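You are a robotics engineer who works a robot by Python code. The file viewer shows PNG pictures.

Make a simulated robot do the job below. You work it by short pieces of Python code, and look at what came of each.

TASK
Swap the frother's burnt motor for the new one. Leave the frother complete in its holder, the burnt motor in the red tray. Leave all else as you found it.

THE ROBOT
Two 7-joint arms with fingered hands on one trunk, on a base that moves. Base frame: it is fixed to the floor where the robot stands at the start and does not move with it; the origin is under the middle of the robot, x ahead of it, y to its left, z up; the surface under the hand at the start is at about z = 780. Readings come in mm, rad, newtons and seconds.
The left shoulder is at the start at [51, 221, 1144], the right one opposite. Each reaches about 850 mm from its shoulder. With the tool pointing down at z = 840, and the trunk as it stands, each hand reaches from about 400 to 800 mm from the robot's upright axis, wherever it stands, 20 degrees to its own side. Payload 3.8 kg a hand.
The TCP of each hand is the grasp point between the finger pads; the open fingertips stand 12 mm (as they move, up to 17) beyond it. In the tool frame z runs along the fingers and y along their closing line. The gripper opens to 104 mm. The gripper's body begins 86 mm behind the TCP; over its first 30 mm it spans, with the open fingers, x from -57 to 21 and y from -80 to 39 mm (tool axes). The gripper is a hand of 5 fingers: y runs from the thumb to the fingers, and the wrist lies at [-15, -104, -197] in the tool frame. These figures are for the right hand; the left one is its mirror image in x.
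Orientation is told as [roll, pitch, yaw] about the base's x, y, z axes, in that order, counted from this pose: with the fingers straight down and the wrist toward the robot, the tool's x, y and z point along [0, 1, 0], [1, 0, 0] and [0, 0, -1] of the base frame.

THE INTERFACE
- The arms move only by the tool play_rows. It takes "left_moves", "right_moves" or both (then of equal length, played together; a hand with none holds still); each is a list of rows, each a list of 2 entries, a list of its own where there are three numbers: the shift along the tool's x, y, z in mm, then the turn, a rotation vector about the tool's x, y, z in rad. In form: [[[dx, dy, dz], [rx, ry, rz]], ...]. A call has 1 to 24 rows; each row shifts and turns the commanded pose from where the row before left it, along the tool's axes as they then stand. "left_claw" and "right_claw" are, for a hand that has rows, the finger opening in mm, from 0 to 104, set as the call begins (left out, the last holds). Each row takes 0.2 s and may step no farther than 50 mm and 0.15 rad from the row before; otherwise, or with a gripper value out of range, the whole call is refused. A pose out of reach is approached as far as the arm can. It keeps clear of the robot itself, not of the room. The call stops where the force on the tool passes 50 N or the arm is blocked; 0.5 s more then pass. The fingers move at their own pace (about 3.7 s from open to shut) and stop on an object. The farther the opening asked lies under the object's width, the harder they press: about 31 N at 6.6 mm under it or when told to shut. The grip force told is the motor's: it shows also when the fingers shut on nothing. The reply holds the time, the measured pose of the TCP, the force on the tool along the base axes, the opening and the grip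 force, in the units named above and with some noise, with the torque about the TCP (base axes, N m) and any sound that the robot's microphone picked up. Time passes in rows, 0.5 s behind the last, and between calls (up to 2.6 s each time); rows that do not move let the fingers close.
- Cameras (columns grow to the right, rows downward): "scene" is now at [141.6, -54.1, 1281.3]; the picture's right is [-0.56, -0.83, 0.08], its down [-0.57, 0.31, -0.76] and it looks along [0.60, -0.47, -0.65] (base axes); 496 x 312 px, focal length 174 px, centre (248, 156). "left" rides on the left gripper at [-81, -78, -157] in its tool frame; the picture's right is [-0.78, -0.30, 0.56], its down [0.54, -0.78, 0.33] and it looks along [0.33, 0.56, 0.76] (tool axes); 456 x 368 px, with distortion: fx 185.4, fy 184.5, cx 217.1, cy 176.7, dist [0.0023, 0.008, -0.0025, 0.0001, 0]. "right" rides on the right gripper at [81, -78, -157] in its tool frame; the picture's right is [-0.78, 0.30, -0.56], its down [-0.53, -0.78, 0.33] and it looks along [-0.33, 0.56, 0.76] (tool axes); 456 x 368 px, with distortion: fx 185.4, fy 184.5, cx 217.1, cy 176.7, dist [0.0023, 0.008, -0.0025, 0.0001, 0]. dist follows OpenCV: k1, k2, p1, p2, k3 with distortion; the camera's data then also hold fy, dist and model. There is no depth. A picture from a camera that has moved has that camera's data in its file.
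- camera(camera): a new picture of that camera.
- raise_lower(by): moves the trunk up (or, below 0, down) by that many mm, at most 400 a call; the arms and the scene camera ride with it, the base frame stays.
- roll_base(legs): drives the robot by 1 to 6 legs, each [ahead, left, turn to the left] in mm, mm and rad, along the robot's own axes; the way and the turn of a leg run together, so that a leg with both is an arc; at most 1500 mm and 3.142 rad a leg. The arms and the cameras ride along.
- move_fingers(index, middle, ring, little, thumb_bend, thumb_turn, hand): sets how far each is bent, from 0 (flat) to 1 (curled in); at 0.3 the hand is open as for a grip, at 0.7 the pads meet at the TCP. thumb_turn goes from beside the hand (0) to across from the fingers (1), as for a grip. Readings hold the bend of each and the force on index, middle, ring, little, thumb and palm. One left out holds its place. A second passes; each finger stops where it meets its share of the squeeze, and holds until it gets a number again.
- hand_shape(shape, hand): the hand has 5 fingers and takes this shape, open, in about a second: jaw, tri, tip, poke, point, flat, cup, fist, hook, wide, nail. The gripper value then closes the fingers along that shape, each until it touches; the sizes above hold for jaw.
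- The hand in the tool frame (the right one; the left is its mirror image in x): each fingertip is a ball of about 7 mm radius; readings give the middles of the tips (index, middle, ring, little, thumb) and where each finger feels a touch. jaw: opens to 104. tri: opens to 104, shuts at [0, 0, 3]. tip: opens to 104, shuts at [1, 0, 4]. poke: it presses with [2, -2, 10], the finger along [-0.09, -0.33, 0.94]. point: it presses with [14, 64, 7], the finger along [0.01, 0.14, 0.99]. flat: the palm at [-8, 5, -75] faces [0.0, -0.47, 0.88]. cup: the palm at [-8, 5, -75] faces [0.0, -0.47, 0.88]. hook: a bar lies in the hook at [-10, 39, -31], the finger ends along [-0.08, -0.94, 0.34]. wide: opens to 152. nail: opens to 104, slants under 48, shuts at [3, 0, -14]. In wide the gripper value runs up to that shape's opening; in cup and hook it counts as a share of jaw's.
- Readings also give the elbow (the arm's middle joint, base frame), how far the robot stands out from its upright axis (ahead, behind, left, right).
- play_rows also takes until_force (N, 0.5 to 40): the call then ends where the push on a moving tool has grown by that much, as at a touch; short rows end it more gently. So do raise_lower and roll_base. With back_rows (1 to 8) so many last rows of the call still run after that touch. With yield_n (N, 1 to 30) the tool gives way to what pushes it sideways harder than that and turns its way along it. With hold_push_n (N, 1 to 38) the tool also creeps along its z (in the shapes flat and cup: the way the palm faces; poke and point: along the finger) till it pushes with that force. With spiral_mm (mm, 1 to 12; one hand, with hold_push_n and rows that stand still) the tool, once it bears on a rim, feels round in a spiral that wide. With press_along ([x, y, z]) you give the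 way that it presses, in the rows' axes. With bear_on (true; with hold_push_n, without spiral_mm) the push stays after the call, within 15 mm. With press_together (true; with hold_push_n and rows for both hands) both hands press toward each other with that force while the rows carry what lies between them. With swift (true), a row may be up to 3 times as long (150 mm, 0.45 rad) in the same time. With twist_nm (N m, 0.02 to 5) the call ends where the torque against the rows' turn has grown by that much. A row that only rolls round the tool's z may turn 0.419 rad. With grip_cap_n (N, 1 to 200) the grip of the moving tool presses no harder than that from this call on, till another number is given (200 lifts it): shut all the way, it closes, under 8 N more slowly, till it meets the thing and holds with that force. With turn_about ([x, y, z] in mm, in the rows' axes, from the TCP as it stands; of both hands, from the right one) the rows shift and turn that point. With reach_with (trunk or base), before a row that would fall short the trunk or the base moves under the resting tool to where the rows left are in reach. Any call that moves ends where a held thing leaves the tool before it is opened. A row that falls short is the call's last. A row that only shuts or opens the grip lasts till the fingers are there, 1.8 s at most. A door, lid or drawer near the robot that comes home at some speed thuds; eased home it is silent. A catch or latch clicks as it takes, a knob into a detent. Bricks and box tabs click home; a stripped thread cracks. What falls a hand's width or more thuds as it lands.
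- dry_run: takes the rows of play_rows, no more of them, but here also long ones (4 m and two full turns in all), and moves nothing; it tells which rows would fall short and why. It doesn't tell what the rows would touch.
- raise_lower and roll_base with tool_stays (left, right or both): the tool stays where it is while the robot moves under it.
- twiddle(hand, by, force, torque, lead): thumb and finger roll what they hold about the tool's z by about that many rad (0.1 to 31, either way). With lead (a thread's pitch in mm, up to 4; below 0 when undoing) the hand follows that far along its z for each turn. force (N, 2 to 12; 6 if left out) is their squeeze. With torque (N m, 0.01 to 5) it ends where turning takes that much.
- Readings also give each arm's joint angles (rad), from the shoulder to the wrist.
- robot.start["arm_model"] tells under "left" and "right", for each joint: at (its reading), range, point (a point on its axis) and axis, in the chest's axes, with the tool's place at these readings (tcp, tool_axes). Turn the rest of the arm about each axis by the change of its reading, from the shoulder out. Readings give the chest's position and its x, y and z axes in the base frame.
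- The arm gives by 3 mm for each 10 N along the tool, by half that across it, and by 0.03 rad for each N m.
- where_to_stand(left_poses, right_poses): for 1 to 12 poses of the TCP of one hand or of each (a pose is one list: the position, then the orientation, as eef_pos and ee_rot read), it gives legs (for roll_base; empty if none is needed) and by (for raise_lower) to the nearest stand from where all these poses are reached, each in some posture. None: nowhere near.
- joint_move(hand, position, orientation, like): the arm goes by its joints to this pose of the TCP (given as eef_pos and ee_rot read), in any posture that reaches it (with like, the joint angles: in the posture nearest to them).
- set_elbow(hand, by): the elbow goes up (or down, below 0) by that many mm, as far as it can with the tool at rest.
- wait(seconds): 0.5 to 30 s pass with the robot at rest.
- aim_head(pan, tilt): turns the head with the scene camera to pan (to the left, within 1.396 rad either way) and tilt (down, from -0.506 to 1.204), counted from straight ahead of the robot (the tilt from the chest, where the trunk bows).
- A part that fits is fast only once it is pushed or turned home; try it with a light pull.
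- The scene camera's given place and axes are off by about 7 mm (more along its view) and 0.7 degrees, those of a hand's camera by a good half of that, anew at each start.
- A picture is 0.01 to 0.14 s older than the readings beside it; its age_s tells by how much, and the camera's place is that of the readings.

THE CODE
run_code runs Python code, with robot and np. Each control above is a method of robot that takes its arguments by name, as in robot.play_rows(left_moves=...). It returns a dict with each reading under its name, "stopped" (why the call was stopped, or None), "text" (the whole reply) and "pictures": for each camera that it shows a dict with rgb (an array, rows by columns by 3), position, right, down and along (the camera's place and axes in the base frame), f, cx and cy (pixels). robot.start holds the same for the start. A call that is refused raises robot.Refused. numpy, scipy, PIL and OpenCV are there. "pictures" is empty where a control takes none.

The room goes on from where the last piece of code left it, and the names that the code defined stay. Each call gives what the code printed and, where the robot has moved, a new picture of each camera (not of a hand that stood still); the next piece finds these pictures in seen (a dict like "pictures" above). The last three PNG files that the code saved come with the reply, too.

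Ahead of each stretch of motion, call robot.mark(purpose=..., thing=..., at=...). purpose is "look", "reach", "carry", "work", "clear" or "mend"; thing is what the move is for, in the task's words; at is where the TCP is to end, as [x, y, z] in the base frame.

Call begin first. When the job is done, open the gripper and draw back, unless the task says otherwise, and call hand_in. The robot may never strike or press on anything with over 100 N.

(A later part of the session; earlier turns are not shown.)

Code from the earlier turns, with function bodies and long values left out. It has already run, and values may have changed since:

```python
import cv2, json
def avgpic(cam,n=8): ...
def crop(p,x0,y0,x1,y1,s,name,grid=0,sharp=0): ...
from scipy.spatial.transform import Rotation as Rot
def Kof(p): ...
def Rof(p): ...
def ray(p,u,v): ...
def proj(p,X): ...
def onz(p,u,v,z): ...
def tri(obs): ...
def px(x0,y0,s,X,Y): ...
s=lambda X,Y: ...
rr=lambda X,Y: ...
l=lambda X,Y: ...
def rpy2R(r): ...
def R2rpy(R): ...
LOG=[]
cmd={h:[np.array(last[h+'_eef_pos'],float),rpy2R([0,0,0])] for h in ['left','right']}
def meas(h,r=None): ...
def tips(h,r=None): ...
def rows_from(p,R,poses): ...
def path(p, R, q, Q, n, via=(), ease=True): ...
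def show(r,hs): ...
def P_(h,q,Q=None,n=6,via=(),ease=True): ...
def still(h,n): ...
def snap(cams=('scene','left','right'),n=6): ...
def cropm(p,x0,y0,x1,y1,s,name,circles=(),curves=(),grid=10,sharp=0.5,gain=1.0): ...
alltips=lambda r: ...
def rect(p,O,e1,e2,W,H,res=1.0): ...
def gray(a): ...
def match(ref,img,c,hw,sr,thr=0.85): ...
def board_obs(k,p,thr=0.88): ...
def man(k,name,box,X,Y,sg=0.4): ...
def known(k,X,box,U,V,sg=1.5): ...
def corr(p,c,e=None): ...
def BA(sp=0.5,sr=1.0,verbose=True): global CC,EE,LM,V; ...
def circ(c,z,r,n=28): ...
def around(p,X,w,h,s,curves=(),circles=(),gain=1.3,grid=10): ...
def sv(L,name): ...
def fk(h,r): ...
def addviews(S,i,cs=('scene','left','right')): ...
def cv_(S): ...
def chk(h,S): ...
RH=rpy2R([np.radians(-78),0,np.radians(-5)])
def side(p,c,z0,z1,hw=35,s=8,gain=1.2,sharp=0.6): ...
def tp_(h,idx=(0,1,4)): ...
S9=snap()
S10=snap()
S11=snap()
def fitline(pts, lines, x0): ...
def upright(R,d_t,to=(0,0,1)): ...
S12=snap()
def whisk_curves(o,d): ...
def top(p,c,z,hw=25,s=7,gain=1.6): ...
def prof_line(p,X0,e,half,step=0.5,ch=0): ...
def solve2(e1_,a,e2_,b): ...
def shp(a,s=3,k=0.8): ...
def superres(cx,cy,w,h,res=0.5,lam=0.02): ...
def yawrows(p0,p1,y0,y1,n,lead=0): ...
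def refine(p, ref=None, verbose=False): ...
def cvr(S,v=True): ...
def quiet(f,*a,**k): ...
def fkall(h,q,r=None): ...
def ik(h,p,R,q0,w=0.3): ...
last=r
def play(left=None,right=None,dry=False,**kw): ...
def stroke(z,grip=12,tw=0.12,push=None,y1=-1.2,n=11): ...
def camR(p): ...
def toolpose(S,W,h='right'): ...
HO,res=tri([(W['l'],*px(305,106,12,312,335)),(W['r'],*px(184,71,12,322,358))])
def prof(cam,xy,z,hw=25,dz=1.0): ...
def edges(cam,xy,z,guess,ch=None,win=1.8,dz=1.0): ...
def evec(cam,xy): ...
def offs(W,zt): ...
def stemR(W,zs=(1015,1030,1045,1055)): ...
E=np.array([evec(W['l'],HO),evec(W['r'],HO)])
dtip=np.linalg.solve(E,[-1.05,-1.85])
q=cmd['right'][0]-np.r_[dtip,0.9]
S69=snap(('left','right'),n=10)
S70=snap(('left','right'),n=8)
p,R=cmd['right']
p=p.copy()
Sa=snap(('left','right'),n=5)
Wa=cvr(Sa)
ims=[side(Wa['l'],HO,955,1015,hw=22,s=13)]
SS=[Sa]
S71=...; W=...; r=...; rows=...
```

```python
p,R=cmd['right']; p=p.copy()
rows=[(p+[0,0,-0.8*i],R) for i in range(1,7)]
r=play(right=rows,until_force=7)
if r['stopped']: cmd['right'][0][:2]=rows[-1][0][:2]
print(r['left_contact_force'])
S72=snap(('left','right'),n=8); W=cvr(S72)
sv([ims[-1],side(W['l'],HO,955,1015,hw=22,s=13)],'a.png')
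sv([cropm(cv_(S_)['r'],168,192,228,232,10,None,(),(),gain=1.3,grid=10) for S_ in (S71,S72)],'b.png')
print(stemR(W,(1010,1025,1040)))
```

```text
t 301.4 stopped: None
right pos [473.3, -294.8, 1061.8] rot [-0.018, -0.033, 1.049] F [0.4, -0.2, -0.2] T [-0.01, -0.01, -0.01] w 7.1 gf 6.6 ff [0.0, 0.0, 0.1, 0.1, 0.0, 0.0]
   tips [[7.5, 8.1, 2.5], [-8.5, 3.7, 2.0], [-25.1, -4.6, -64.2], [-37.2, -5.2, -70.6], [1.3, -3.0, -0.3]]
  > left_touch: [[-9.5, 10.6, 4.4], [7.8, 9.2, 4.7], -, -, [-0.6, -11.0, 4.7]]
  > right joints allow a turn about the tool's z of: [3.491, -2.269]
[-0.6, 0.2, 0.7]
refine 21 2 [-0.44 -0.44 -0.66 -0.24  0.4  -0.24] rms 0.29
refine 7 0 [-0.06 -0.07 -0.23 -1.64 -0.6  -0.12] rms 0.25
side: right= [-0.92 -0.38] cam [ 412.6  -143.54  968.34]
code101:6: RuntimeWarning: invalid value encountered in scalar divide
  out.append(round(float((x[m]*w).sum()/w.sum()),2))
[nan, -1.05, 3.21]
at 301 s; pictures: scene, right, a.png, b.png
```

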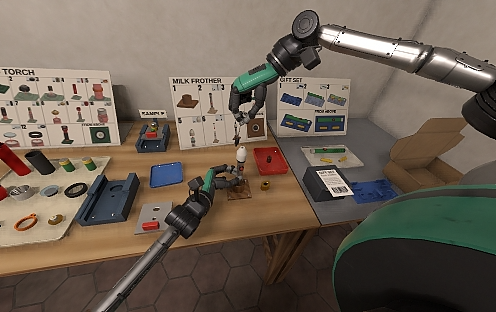

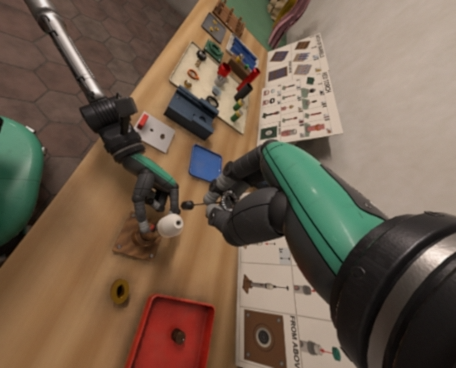

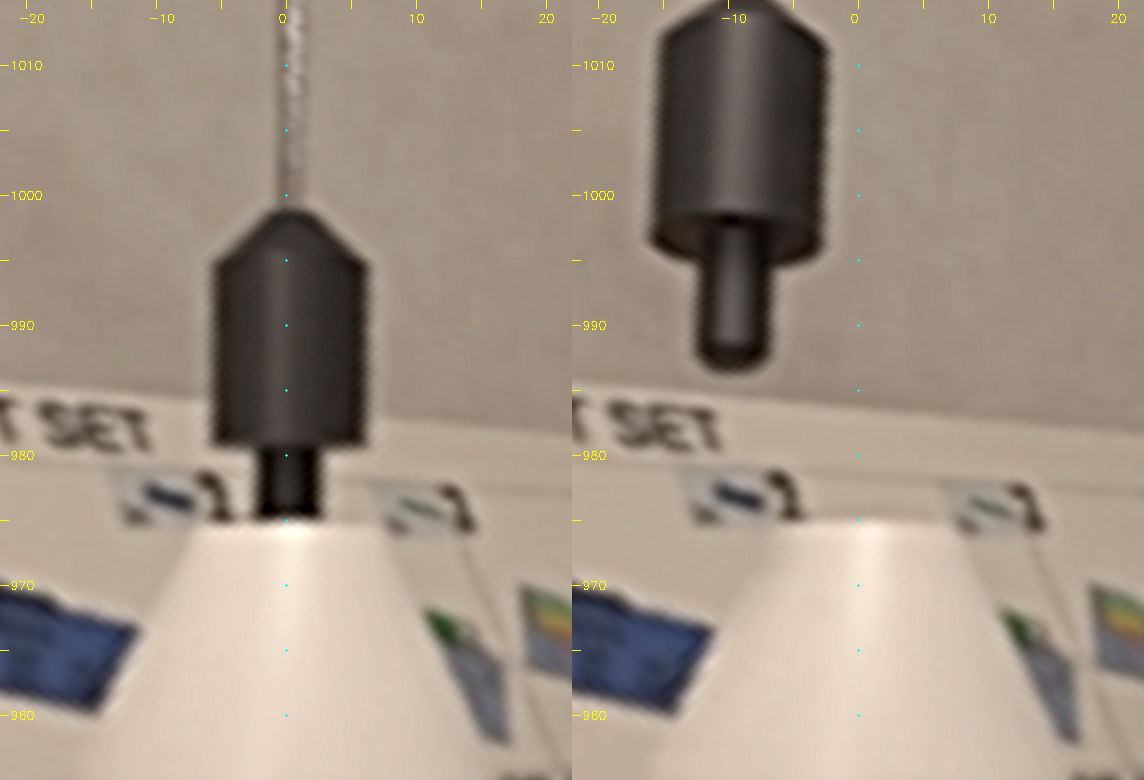

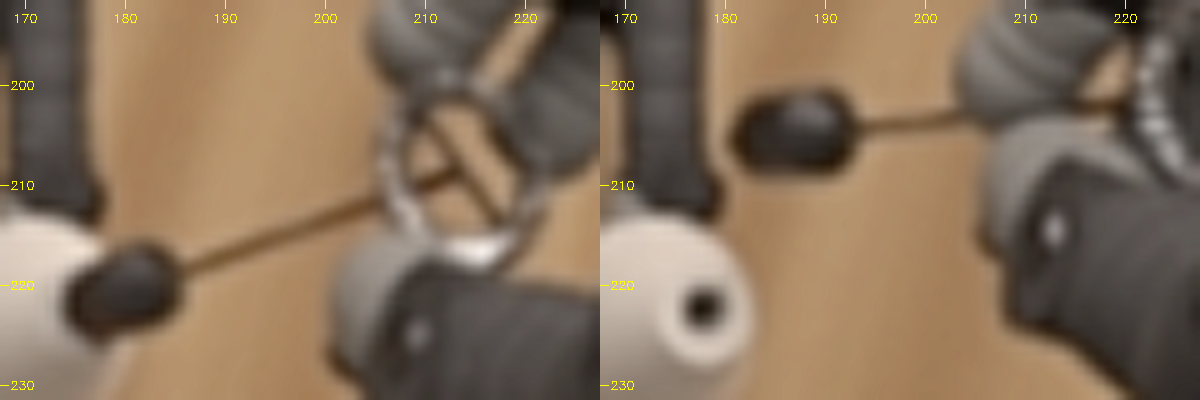

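```python
S73=snap(n=8); W=cvr(S73); show(last,['right','left'])
pT,RT=toolpose(S73,W); print(pT)
X0=np.array([478,-285,1030.])
sv([around(W['r'],X0,80,60,10),around(W['s'],X0,50,60,10)],'a.png')
sv([cv2.resize(W['l']['rgb'].astype(np.uint8),None,fx=2.5,fy=2.5,interpolation=cv2.INTER_CUBIC)],'b.png')
```

```text
refine 21 2 [-0.44 -0.43 -0.65 -0.23  0.39 -0.24] rms 0.29
refine 7 0 [-0.06 -0.07 -0.23 -1.63 -0.58 -0.1 ] rms 0.25
t 301.4 stopped: None
right pos [473.3, -294.8, 1061.8] rot [-0.018, -0.033, 1.049] F [0.4, -0.2, -0.2] T [-0.01, -0.01, -0.01] w 7.1 gf 6.6 ff [0.0, 0.0, 0.1, 0.1, 0.0, 0.0]
   tips [[7.5, 8.1, 2.5], [-8.5, 3.7, 2.0], [-25.1, -4.6, -64.2], [-37.2, -5.2, -70.6], [1.3, -3.0, -0.3]]
left pos [477.0, -285.3, 863.5] rot [-1.366, 0.001, -0.082] F [-0.6, 0.2, 0.7] T [0.01, -0.01, 0.01] w 15.5 gf 15.2 ff [6.0, 5.6, 0.0, 0.0, 11.7, 0.1]
   tips [[-7.9, 15.4, 4.0], [9.3, 14.2, 3.4], [25.2, -4.7, -65.0], [36.8, -6.5, -71.5], [1.7, -15.7, 3.3]]
  > left_touch: [[-9.5, 10.6, 4.4], [7.8, 9.2, 4.7], -, -, [-0.6, -11.0, 4.7]]
  > right joints allow a turn about the tool's z of: [3.491, -2.269]
[ 475.   -293.34 1062.47]
box (160, 177, 10)
box (214, 100, 10)
at 301 s; pictures: a.png, b.png
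```

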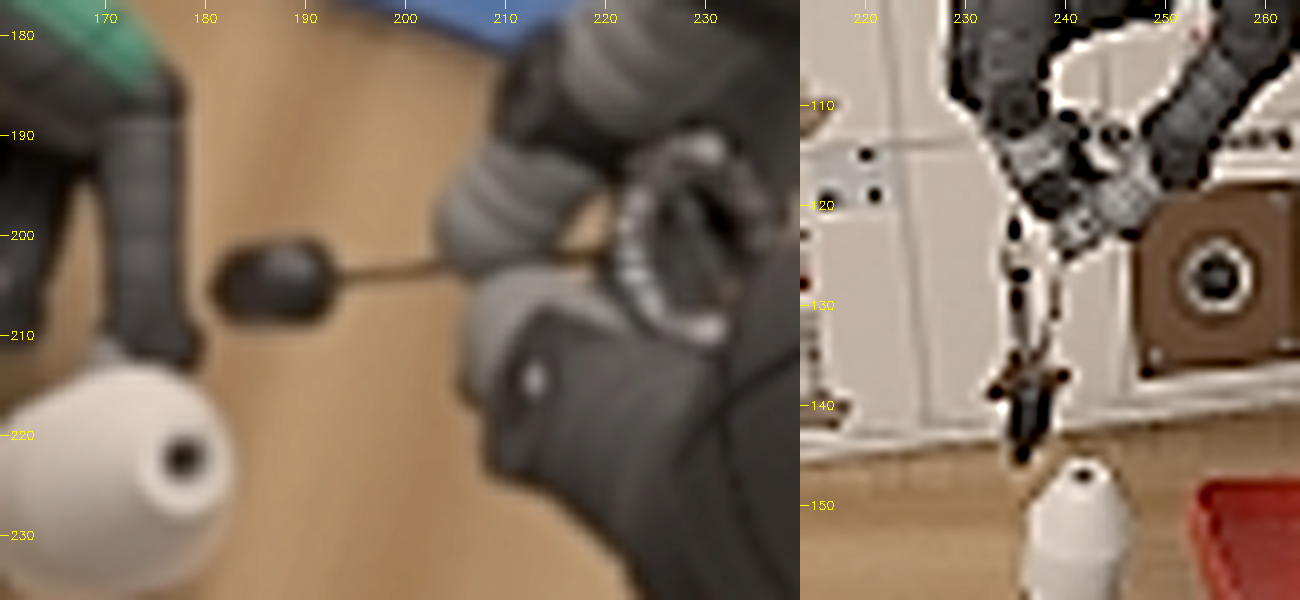

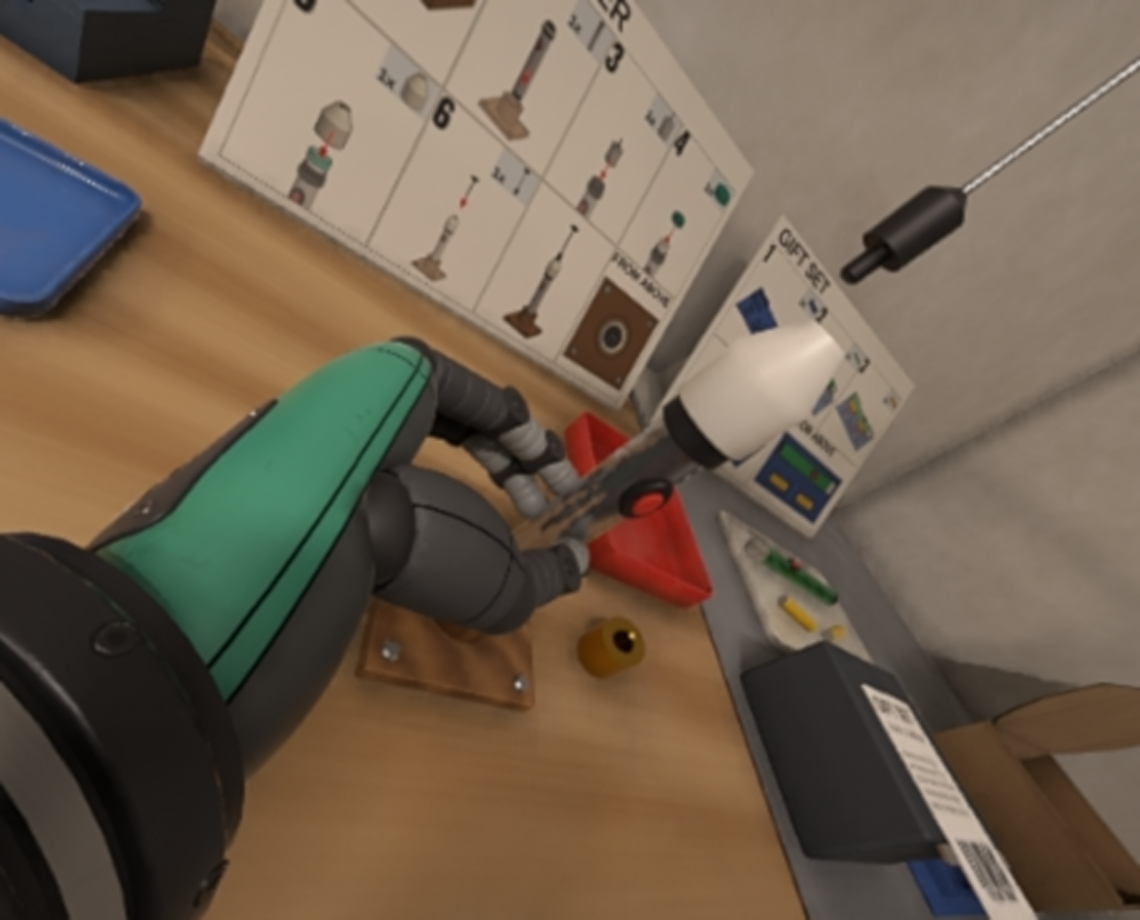

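```python
L=lambda X,Y:np.array(px(0,0,2.5,X,Y))
o,d=fitline([(W['l'],L(850,274),-9.0),(W['l'],L(965,193),18.0),(W['r'],np.array(px(160,177,10,700,240)),87.2),(W['r'],np.array(px(160,177,10,275,283)),7.0)],
            [(W['l'],L(1135,66)),(W['r'],px(160,177,10,400,270)),(W['r'],px(160,177,10,580,256))],[478,-275,995])
print(o,d,np.degrees(np.arccos(d[2])),'ring',o+87.2*d,'ring in tool',RT.T@(o+87.2*d-pT),'d in tool',RT.T@d)
Tt=pT+np.array(last['right_fingertips'])@RT.T
cs=[(Tt[i],7) for i in (0,1,4)]
for i in (0,1,4):
    v=Tt[i]-o; print(i,'s',v@d,'dist',np.linalg.norm(v-d*(v@d)),RT.T@(o+d*(v@d)-pT))
wc=whisk_curves(o,d)
sv([around(W['l'],o+d*15,100,86,7,curves=wc)[:600],around(W['r'],X0,80,60,10,curves=wc,circles=cs),around(W['s'],X0,40,60,10,curves=wc)],'a.png')
print(S10['r']['right_fingertips'],S10['r']['right_touch'],S9['r']['right_fingertips'],S11['r']['right_fingertips'],S11['r']['right_touch'],S11['r']['right_gripper_force'],S10['r']['right_gripper_force'],S12['r']['right_fingertips'],S12['r']['right_touch'],S12['r']['right_gripper_force'])
```

```text
res [-0.16  0.92  0.09 -1.17 -0.57  0.4  -0.14  0.28 -0.32  0.32 -0.06]
[ 475.78 -273.7   994.44] [ 0.05 -0.18  0.98] 10.66340616150163 ring [ 480.56 -289.11 1080.14] ring in tool [ -3.02   6.99 -17.4 ] d in tool [-0.15 -0.09 -0.98]
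0 s 65.90599412056505 dist 7.388005230522893 [0.24 9.01 3.54]
1 s 69.27061795890307 dist 9.783128064909823 [-0.27  8.69  0.23]
4 s 70.6653228427955 dist 11.726132082443314 [-0.49  8.56 -1.14]
box (329, 36, 7)
box (160, 177, 10)
box (219, 100, 10)
[[3.8, 7.3, 3.4], [-9.2, -3.4, -57.0], [-25.4, -6.9, -64.1], [-37.6, -7.6, -68.9], [-0.8, -12.4, 2.2]] [[3.0, 3.7, 3.8], None, None, None, [0.2, -6.9, 2.0]] [[-0.5, 20.4, 3.9], [-8.4, -3.3, -47.1], [-25.2, -7.5, -56.5], [-36.0, -8.4, -62.1], [0.5, -20.5, 2.8]] [[1.1, 8.8, 3.9], [-8.1, -1.7, -58.7], [-24.3, -4.4, -65.7], [-36.8, -4.8, -70.5], [5.9, -11.8, 2.1]] [[2.2, 5.4, 3.4], None, None, None, [3.7, -6.8, 1.4]] 10.0 14.2 [[2.5, 9.9, 3.6], [-8.1, -1.7, -58.7], [-24.3, -4.4, -65.7], [-36.8, -4.8, -70.5], [0.4, -13.7, 1.8]] [[0.9, 4.2, 4.6], None, None, None, [1.2, -7.8, 1.9]] 9.5
at 301 s; pictures: a.png
```

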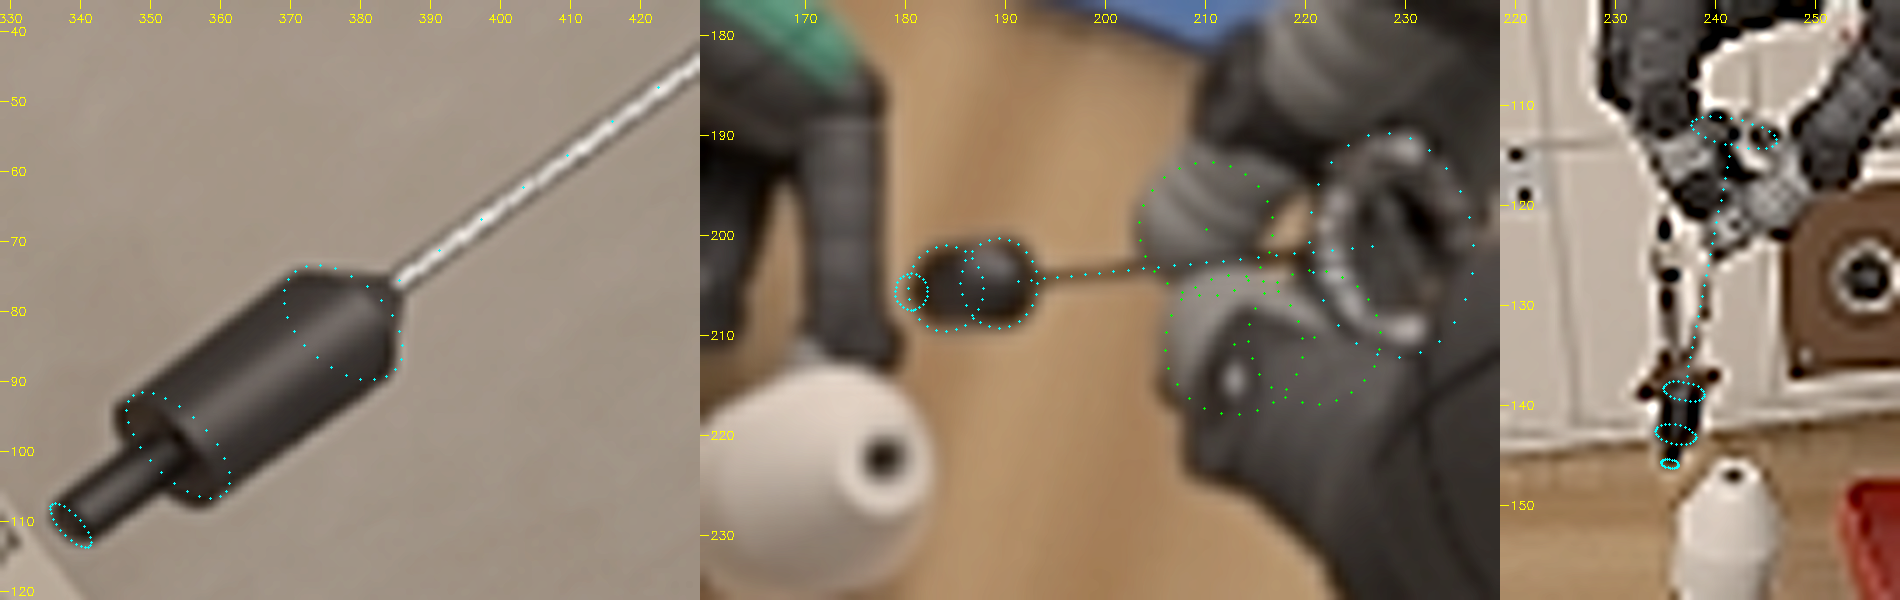

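```python
o0,d0=o.copy(),d.copy()
RLg=upright(RH,RH.T@np.array([0,0,1.]),to=d0)
hubc=o0+7.5*d0
GL=hubc-RLg@np.array([-0.5,-0.8,3.0])
pre=GL-RLg[:,2]*32
p0=cmd['left'][0].copy()
rows=still('left',3)+P_('left',pre,RLg,n=12,via=[p0-RH[:,2]*60,p0+[5,60,70]])
for a_,Q in rows: print(np.round(a_,1))
rr=play(left=rows+[(GL,RLg),(np.array([475,-290,983.]),RH)],dry=True)
```

```text
[ 477.  -285.2  863.3]
[ 477.  -285.2  863.3]
[ 477.  -285.2  863.3]
[ 477.6 -278.6  865. ]
[ 478.5 -268.1  868.9]
[ 479.5 -255.8  876.7]
[ 480.5 -244.5  889.6]
[ 481.1 -237.   906.9]
[ 481.4 -233.5  926.4]
[ 481.4 -233.   946.2]
[ 481.3 -234.3  965.1]
[ 481.  -236.6  982.2]
[ 480.8 -239.   996.6]
[ 480.6 -241.2 1007.6]
[ 480.5 -242.6 1014.3]
every row is in reach
left fingertips at the last pose, as now bent (base frame): [[490.0, -295.0, 990.0], [489.0, -291.0, 974.0], [477.0, -220.0, 972.0], [476.0, -211.0, 961.0], [459.0, -290.0, 982.0]]
at 301 s; pictures: scene
```

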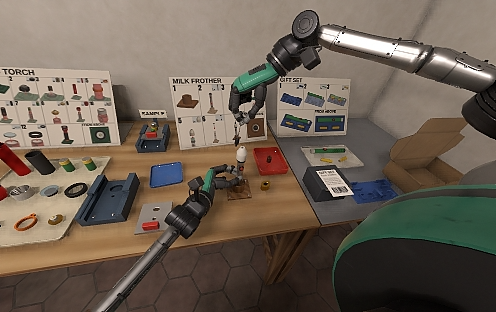

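```python
robot.mark(purpose='mend',thing="frother's whisk",at=[float(x) for x in GL])
r=quiet(play,left=rows,left_claw=38)
last=robot.hand_shape(shape='tip',hand='left'); LOG.append(last); show(last,['left','right'])
S74=snap(n=8); W=cvr(S74)
pL,RL=toolpose(S74,W,'left'); print('left tool',pL,'cmd',cmd['left'][0])
wc=whisk_curves(o0,d0)+[circ(HO,975,3.1),circ(HO,975,7)]
sv([around(W['l'],o0+d0*30,130,100,6,curves=wc),around(W['r'],X0,80,60,10,curves=wc)],'a.png')
```

```text
t 305.9 None R [473.3, -294.8, 1061.6] 1.05 F [0.2, 0.4, -0.7] T [-0.01, -0.02, 0.0] w 0.1 | L [480.8, -240.5, 1013.6] [1.2, -0.4, -0.7] []
t 306.8 stopped: None
left pos [481.0, -240.5, 1013.7] rot [-1.192, 0.071, -0.077] F [0.2, -0.4, 0.5] T [0.04, 0.02, -0.03] w 98.7 gf 0.0 ff [0.0, 0.0, 0.1, 0.1, 0.0, 0.1]
   tips [[-1.1, 58.3, 2.0], [8.4, -4.1, -43.0], [25.2, -6.7, -56.3], [35.9, -7.9, -61.8], [-0.3, -59.3, 1.5]]
right pos [473.3, -294.8, 1061.7] rot [-0.018, -0.033, 1.049] F [0.0, -0.5, 1.0] T [0.01, 0.0, -0.02] w 0.1 gf 6.5 ff [0.0, 0.2, 0.0, 0.0, 0.2, 0.1]
   tips [[8.9, 3.3, 3.3], [-10.7, 2.0, 3.0], [-25.5, -4.3, -65.7], [-37.1, -4.7, -70.2], [0.4, -3.9, 1.9]]
refine 25 0 [ 0.63 -0.01  0.7  -2.11  2.66  1.3 ] rms 0.09
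refine 7 0 [-0.05 -0.05 -0.2  -1.62 -0.61 -0.12] rms 0.24
left tool [ 479.56 -239.77 1014.35] cmd [ 480.52 -242.6  1014.31]
box (189, 154, 6)
box (160, 177, 10)
at 307 s; pictures: scene, right, left, a.png
```

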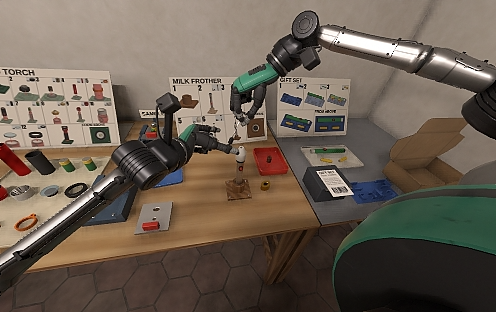

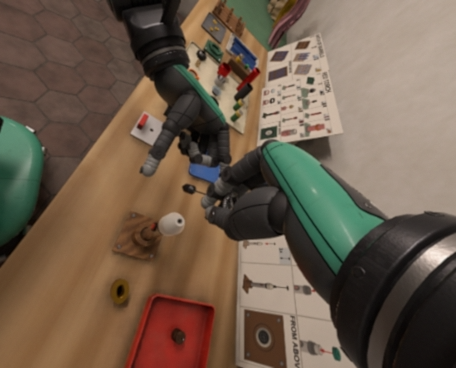

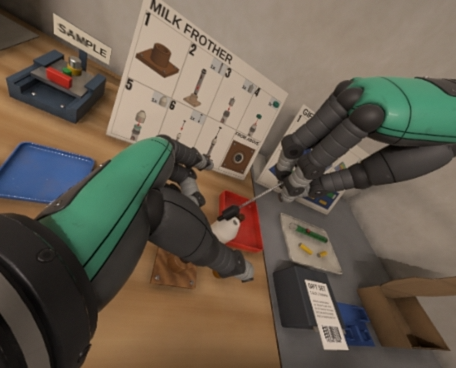

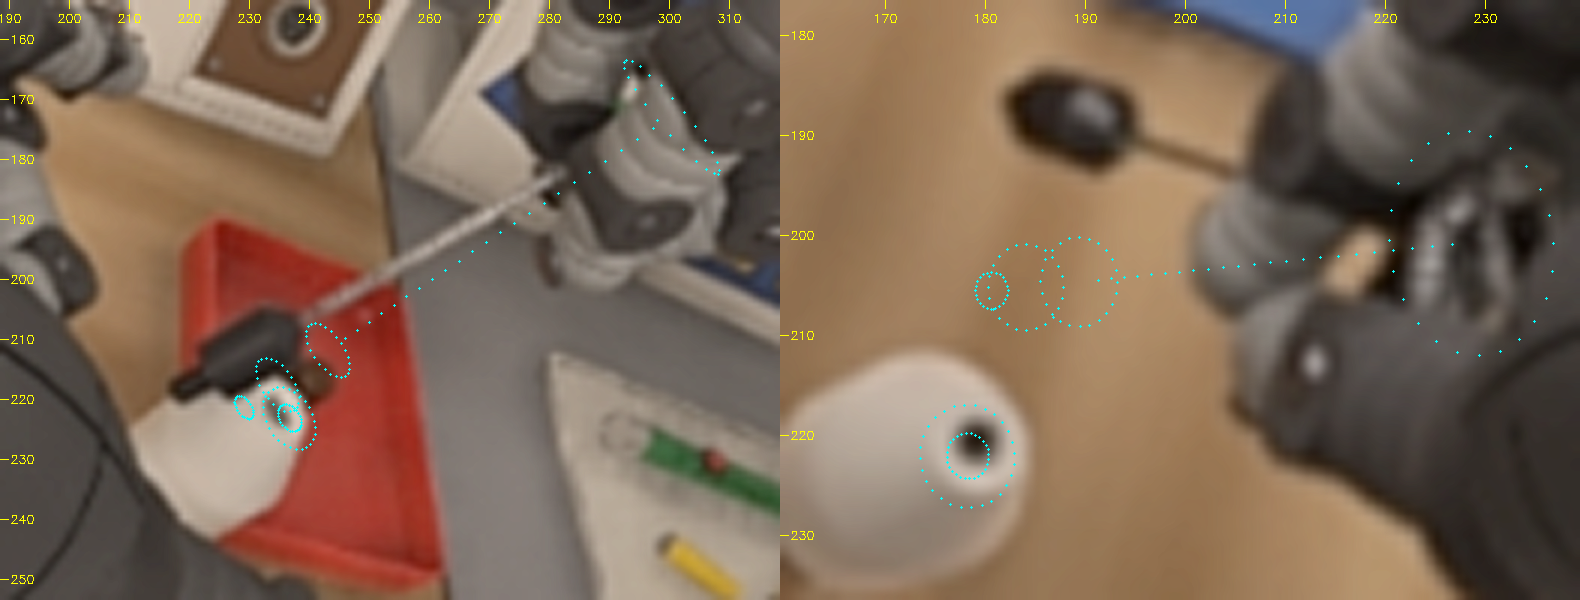

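```python
S75=snap(n=8); W=cvr(S75)
Lp=lambda X,Y:np.array(px(189,154,6,X,Y)); Rp=lambda X,Y:np.array(px(160,177,10,X-780,Y))
o,d=fitline([(W['l'],Lp(177,390),-9.0),(W['l'],Lp(297,322),18.0),(W['r'],Rp(1460,250),87.2),(W['r'],Rp(1072,120),7.0)],
            [(W['l'],Lp(560,176)),(W['l'],Lp(400,264)),(W['r'],Rp(1225,168)),(W['r'],Rp(1150,144))],[478,-255,1000])
pT,RT=toolpose(S75,W); pL,RL=toolpose(S75,W,'left')
print(o,d,np.degrees(np.arccos(d[2])),'ring',o+87.2*d,'ring in R tool',RT.T@(o+87.2*d-pT),'hub in L tool',RL.T@(o+7*d-pL),RL.T@d)
HO2,res=tri([(W['l'],*Lp(279,413)),(W['r'],*Rp(975,441))]); print(HO2,res)
wc=whisk_curves(o,d)+[circ(HO2,975,3.1),circ(HO2,975,7)]
sv([around(W['l'],o0+d0*30,130,100,6,curves=wc),around(W['r'],X0,80,60,10,curves=wc),around(W['s'],X0,40,60,10,curves=wc)],'a.png')
```

```text
refine 25 0 [ 0.63 -0.01  0.7  -2.11  2.67  1.28] rms 0.09
refine 7 0 [-0.05 -0.05 -0.2  -1.62 -0.6  -0.11] rms 0.24
res [-1.23  0.12  0.09  0.09  1.21 -0.32  0.46  0.35  0.89  0.55  0.17  0.23]
[ 477.64 -251.89 1002.1 ] [ 0.02 -0.43  0.9 ] 25.73625999417132 ring [ 479.72 -289.7  1080.65] ring in R tool [ -2.45   6.12 -18.07] hub in L tool [-0.07 -0.1  16.38] [-1.   -0.01  0.07]
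[ 476.3  -290.82  974.52] [array([-0. ,  0.1]), array([0.1, 0. ])]
box (189, 154, 6)
box (160, 177, 10)
box (219, 100, 10)
at 307 s; pictures: a.png
```

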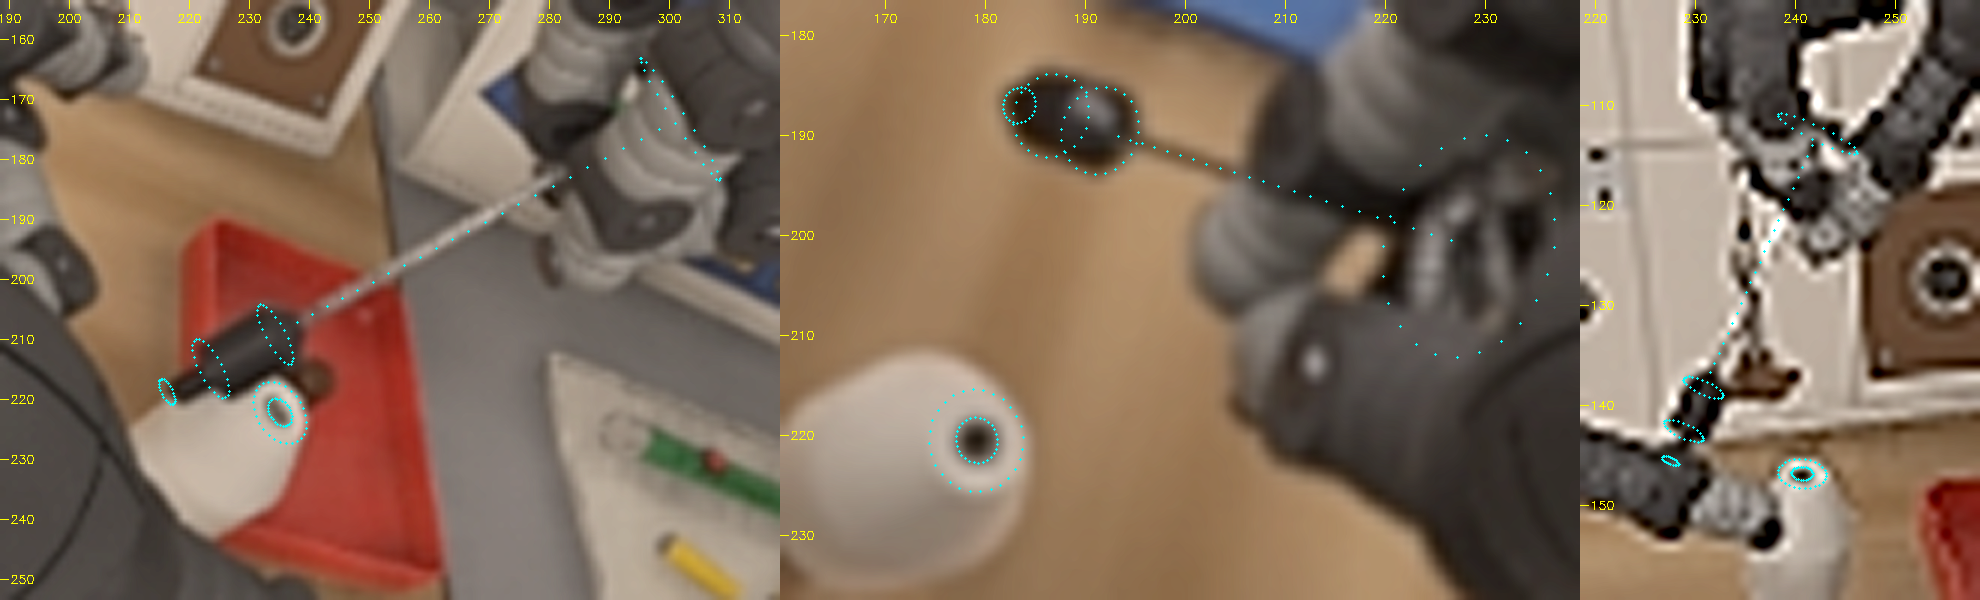

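```python
o1,d1=o.copy(),d.copy()
cmd['left'][0]=pL.copy()
RLg=cmd['left'][1]@Rot.from_rotvec([0,0.21,0]).as_matrix(); print(RLg[:,2],RLg.T@d1)
GL=o1+7.8*d1-RLg@np.array([-0.6,-0.6,3.0])
robot.mark(purpose='mend',thing="frother's whisk",at=[float(x) for x in GL])
rows=P_('left',GL,RLg,n=12)
r=play(left=rows,left_claw=22)
S76=snap(n=8); W=cvr(S76)
pL,RL=toolpose(S76,W,'left'); print('left tool',pL,'cmd',cmd['left'][0])
Tt=pL+np.array(last['left_fingertips'])@RL.T; cs=[(Tt[i],7) for i in (0,4)]
wc=whisk_curves(o1,d1)
sv([around(W['l'],o1+d1*7,56,50,13,curves=wc,circles=cs),around(W['r'],o1+d1*7,56,50,13,curves=wc,circles=cs)],'a.png')
```

```text
[-0.11 -0.82 -0.56] [-0.99 -0.   -0.15]
t 309.6 stopped: None
left pos [479.4, -254.2, 1009.7] rot [-0.988, 0.069, -0.074] F [-0.9, -0.6, -0.3] T [-0.04, 0.0, 0.02] w 20.2 gf 0.0 ff [0.0, 0.0, 0.0, 0.1, 0.0, 0.1]
   tips [[0.5, 18.1, 3.2], [8.5, -3.6, -46.9], [25.5, -6.7, -55.0], [36.6, -8.3, -61.8], [-0.5, -19.5, 2.0]]
  > right_touch: [-, [-5.9, 15.4, -15.4], -, -, [-1.2, -4.2, -20.1]]
  > left joints allow a turn about the tool's z of: [2.618, -1.92]
refine 24 1 [ 1.27  0.12 -1.73 -0.83 -1.1  -1.05] rms 0.12
refine 7 0 [-0.05 -0.02 -0.18 -1.67 -0.58 -0.11] rms 0.25
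left tool [ 478.31 -252.52 1011.9 ] cmd [ 478.73 -252.52 1010.26]
box (193, 184, 13)
box (161, 163, 13)
at 310 s; pictures: scene, left, a.png
```

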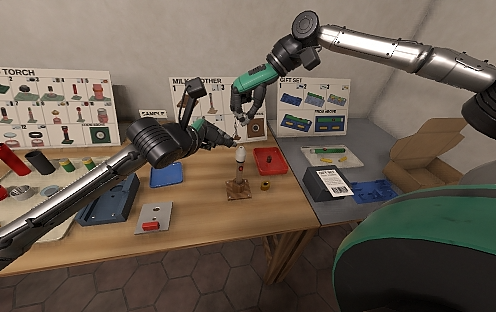

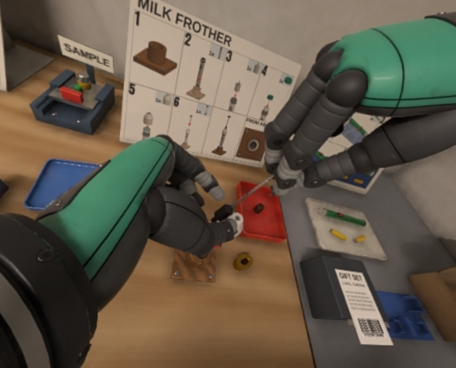

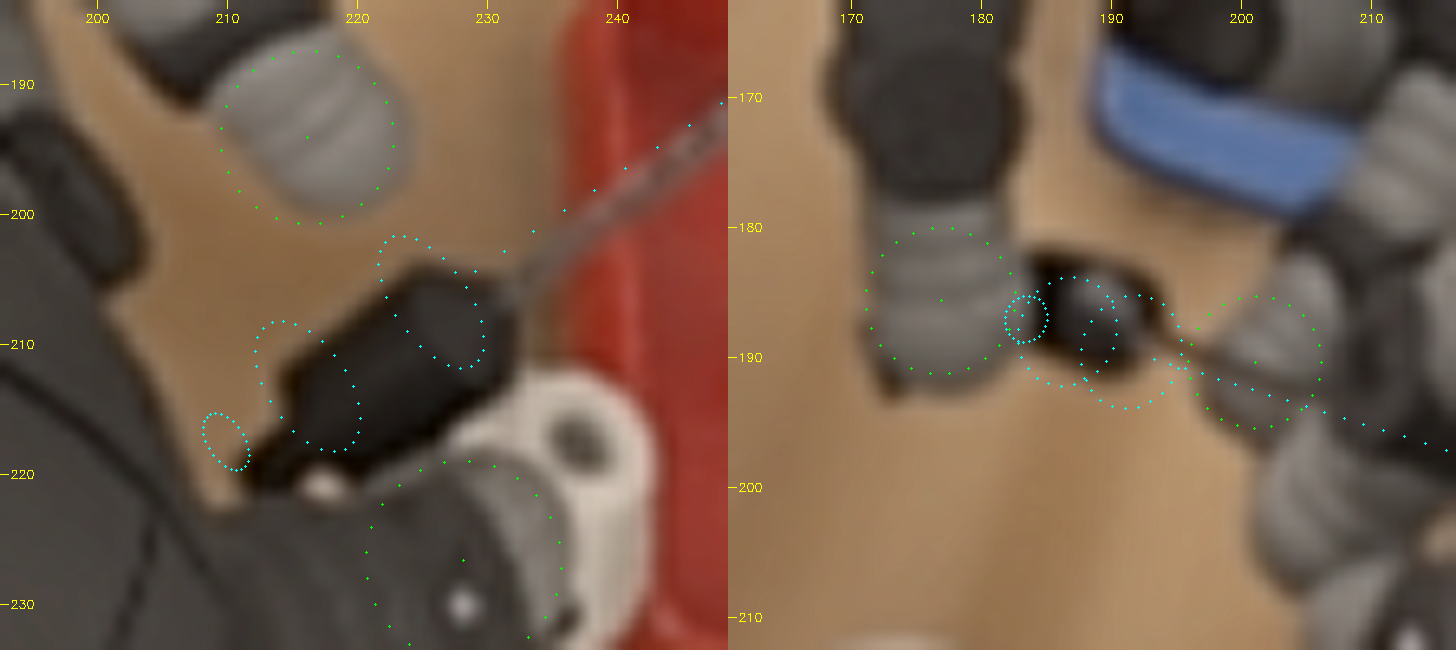

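```python
S77=snap(('left','right'),n=8); W=cvr(S77)
Lp=lambda X,Y:np.array(px(193,184,13,X,Y)); Rp=lambda X,Y:np.array(px(161,163,13,X-728,Y))
o,d=fitline([(W['l'],Lp(258,468),-8.5),(W['l'],Lp(515,290),18.0),(W['l'],Lp(400,368),7.0),(W['r'],Rp(1088,310),7.0)],
            [(W['l'],Lp(725,122)),(W['r'],Rp(1290,393)),(W['r'],Rp(1190,352)),(W['r'],px(160,177,10,680,250))],[478,-255,1000])
pL,RL=toolpose(S77,W,'left'); pm,Rm=meas('left')
print(o,d,'hub in L tool',RL.T@(o+7*d-pL),Rm.T@(o+7*d-pm),RL.T@d)
ti,res=tri([(W['l'],*Lp(322,130)),(W['r'],*Rp(1268,372))]); print('index',ti,res,RL.T@(ti-pL))
tt,res=tri([(W['l'],*Lp(468,552)),(W['r'],*Rp(946,318))]); print('thumb',tt,res,RL.T@(tt-pL))
print('hub - mid',RL.T@(o+7*d-(ti+tt)/2))
wc=whisk_curves(o,d); cs=[(ti,7),(tt,7)]
sv([around(W['l'],o1+d1*7,56,50,13,curves=wc,circles=cs),around(W['r'],o1+d1*7,56,50,13,curves=wc,circles=cs)],'a.png')
```

```text
refine 24 1 [ 1.28  0.13 -1.73 -0.82 -1.11 -1.05] rms 0.12
refine 7 0 [-0.05 -0.03 -0.2  -1.67 -0.6  -0.12] rms 0.24
res [-0.08  0.33 -0.3  -0.39  0.17 -0.21 -0.1   0.19  0.32 -0.21 -0.01  0.05]
[ 473.07 -250.24 1007.48] [ 0.09 -0.48  0.87] hub in L tool [-1.93 -4.64  0.45] [-2.82 -6.01 -2.04] [-0.99  0.06 -0.09]
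index [ 496.49 -257.48 1009.17] [array([ 0. , -0.3]), array([-0.3, -0. ])] [-0.81 18.65  3.8 ]
thumb [ 459.56 -254.34 1011.47] [array([-0., -0.]), array([-0., -0.])] [ -0.31 -18.49   3.6 ]
hub - mid [-1.37 -4.72 -3.25]
box (193, 184, 13)
box (161, 163, 13)
at 310 s; pictures: a.png
```

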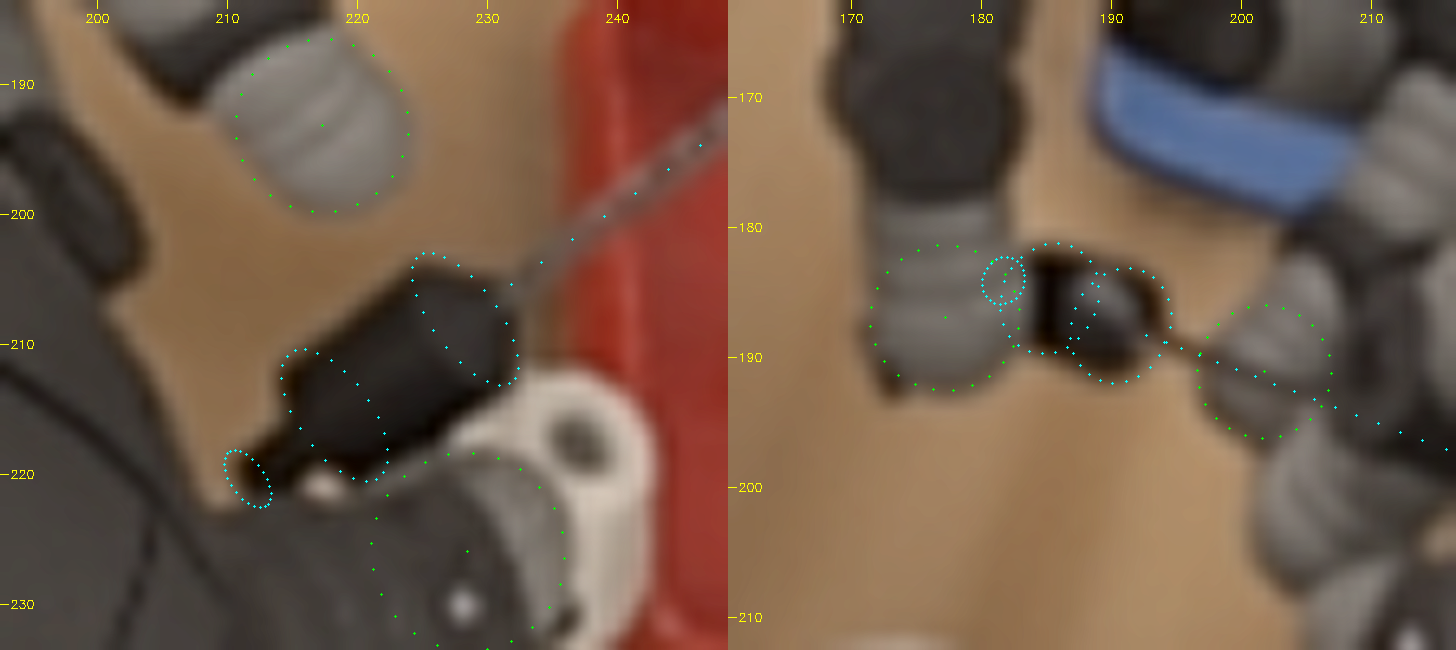

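```python
p,R=cmd['left']
q=p+R@np.array([-2.0,-4.0,-3.0]); Q=R@Rot.from_rotvec([0,0.03,-0.05]).as_matrix(); print(Q.T@d)
quiet(play,left=[(q,Q)])
r=play(left=still('left',2),left_claw=0,grip_cap_n=10)
S78=snap(('left','right'),n=8); W=cvr(S78)
pL,RL=toolpose(S78,W,'left'); print('left tool',pL,'cmd',cmd['left'][0])
Tt=pL+np.array(last['left_fingertips'])@RL.T; cs=[(Tt[i],7) for i in (0,4)]
sv([around(W['l'],o+d*7,56,50,13,curves=wc,circles=cs),around(W['r'],o+d*7,56,50,13,curves=wc,circles=cs)],'a.png')
sv([around(W['l'],o+d*60,100,80,8,curves=wc),around(W['r'],o+d*60,80,80,8,curves=wc)],'b.png')
print(r['right_fingertips'],r['right_finger forces'])
```

```text
[-0.99  0.01 -0.13]
t 310.2 None R [473.2, -295.1, 1061.7] 1.05 F [-0.5, -0.5, -0.3] T [0.03, 0.02, -0.02] w 0.1 | L [475.6, -252.5, 1013.1] [-0.2, -0.3, -0.2] []
t 311.9 stopped: None
left pos [476.0, -252.2, 1012.9] rot [-0.955, 0.112, -0.048] F [-0.6, 0.2, 0.5] T [-0.03, -0.02, 0.0] w 7.9 gf 10.2 ff [9.1, 0.0, 0.1, 0.1, 9.2, 0.1]
   tips [[-1.2, 11.4, 4.5], [7.7, -2.7, -54.2], [24.6, -6.6, -62.6], [35.8, -7.8, -68.2], [0.7, -9.8, 3.2]]
  > left_mean force: [0.08, -0.01, 0.04]
  > left_touch: [[-1.2, 6.5, 2.6], -, -, -, [0.2, -5.1, 0.5]]
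  > right_mean force: [-0.03, -0.01, 0.23]
  > right_touch: [-, [-1.7, 12.0, -5.7], -, -, [-2.6, -5.1, -19.7]]
  > left joints allow a turn about the tool's z of: [2.618, -1.92]
refine 23 0 [ 0.02 -0.33 -0.21  2.41 -0.87  0.14] rms 0.05
refine 7 0 [-0.05 -0.03 -0.2  -1.67 -0.58 -0.11] rms 0.24
left tool [ 474.85 -251.03 1014.52] cmd [ 475.1  -250.84 1013.86]
box (194, 184, 13)
box (159, 161, 13)
box (216, 139, 8)
box (173, 156, 8)
[[8.3, 2.9, 4.0], [-9.3, 2.5, 3.0], [-25.5, -4.3, -65.7], [-37.1, -4.7, -70.2], [1.2, -4.1, 1.8]] [0.1, 0.4, 0.1, 0.1, 0.4, 0.0]
at 312 s; pictures: scene, left, a.png, b.png
```

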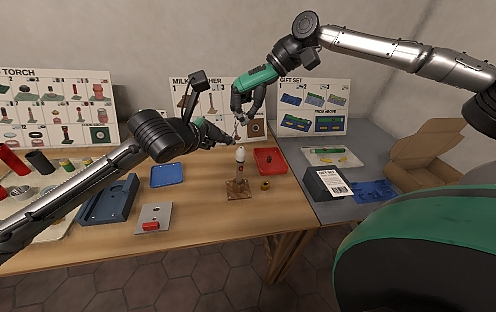

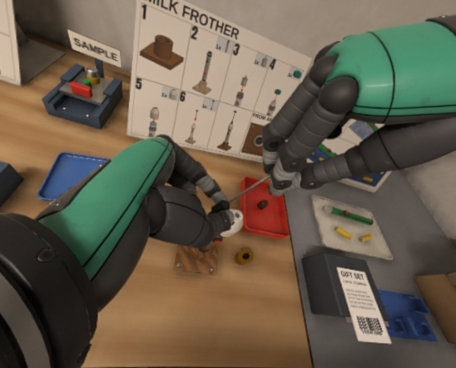

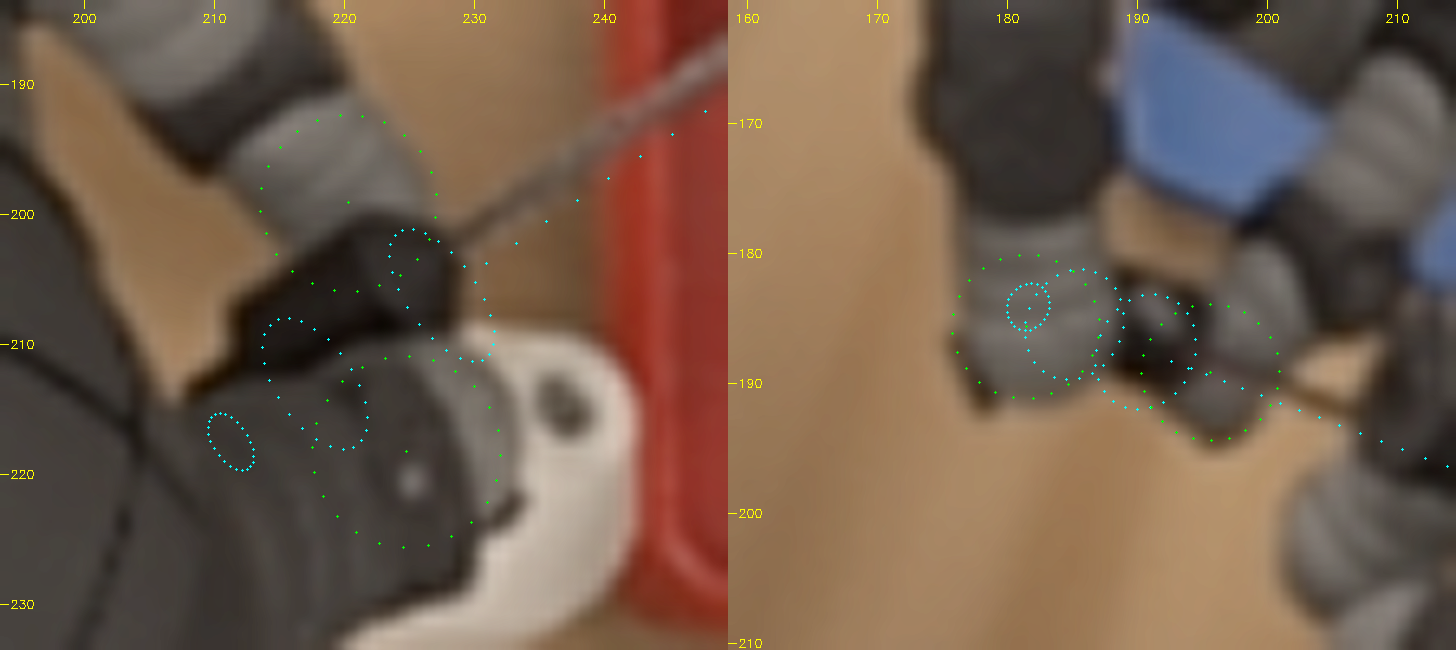

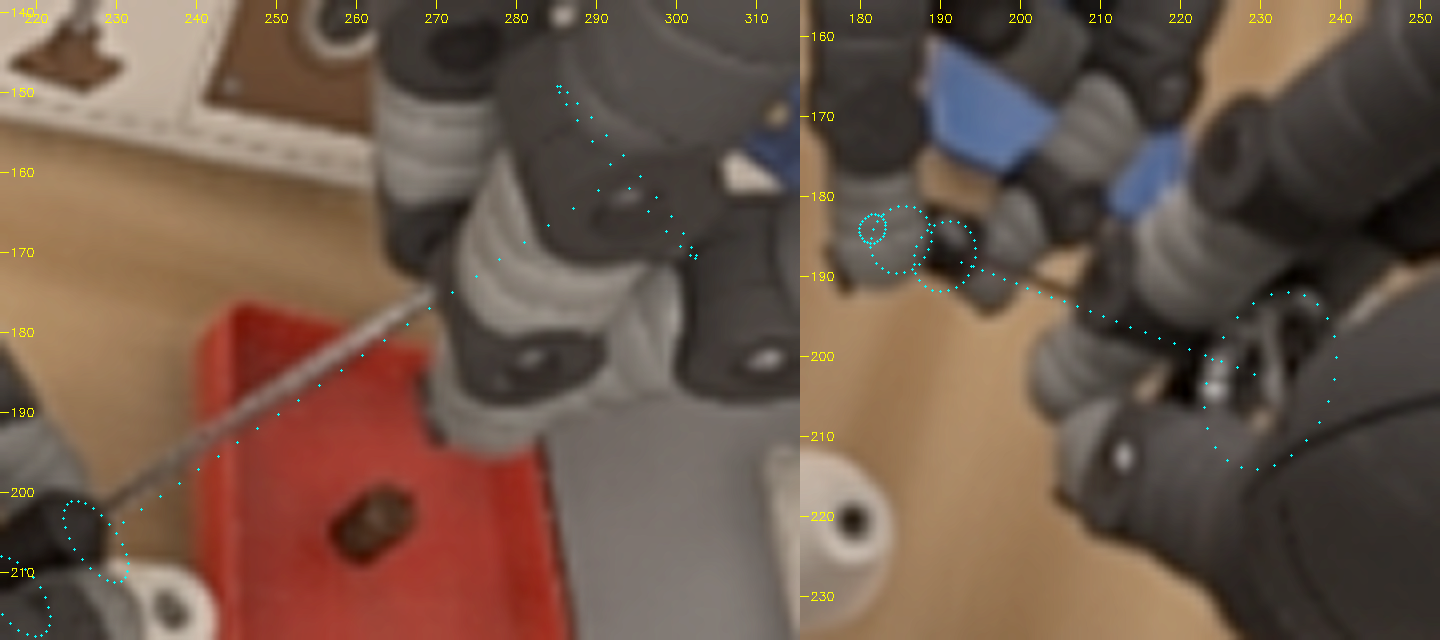

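```python
S79=snap(n=8); W=cvr(S79)
Lp=lambda X,Y:np.array(px(194,184,13,X,Y)); Rp=lambda X,Y:np.array(px(159,161,13,X-728,Y))
o,d=fitline([(W['l'],Lp(457,240),18.0),(W['l'],Lp(342,320),7.0),(W['r'],Rp(1130,320),7.0)],
            [(W['l'],Lp(725,50)),(W['l'],px(216,139,8,435,290)),(W['r'],Rp(1350,410)),(W['r'],Rp(1230,362))],[478,-255,1000])
pL,RL=toolpose(S79,W,'left'); pT,RT=toolpose(S79,W)
print(o,d,'hub in L tool',RL.T@(o+7*d-pL),RL.T@d,'ring in R',RT.T@(o+87.2*d-pT))
ti,res=tri([(W['l'],*Lp(350,195)),(W['r'],*Rp(1215,377))]); print('index',ti,res,RL.T@(ti-pL))
tt,res=tri([(W['l'],*Lp(425,432)),(W['r'],*Rp(1033,322))]); print('thumb',tt,res,RL.T@(tt-pL))
print('hub - mid',RL.T@(o+7*d-(ti+tt)/2))
wc=whisk_curves(o,d); cs=[(ti,7),(tt,7)]
sv([cropm(W['l'],194,184,250,234,13,None,cs,wc,gain=1.8,grid=10),cropm(W['r'],159,161,215,211,13,None,cs,wc,gain=1.8,grid=10)],'a.png')
```

```text
refine 23 0 [ 0.03 -0.34 -0.21  2.41 -0.88  0.13] rms 0.05
refine 7 0 [-0.05 -0.04 -0.21 -1.67 -0.57 -0.11] rms 0.24
res [-0.32  0.19  0.23 -0.39  0.   -0.08  0.61 -0.39  0.1  -0.07]
[ 475.48 -247.85 1007.52] [ 0.07 -0.5   0.86] hub in L tool [0.53 1.26 0.73] [-1.    0.   -0.09] ring in R [ -5.34   5.38 -19.95]
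index [ 486.43 -256.34 1011.48] [array([-0. ,  0.1]), array([0.1, 0. ])] [-1.33 12.08  4.88]
thumb [ 464.72 -253.21 1015.74] [array([-0. ,  0.5]), array([0.4, 0.1])] [ -1.61 -10.09   2.09]
hub - mid [ 1.99  0.26 -2.76]
at 312 s; pictures: a.png
```

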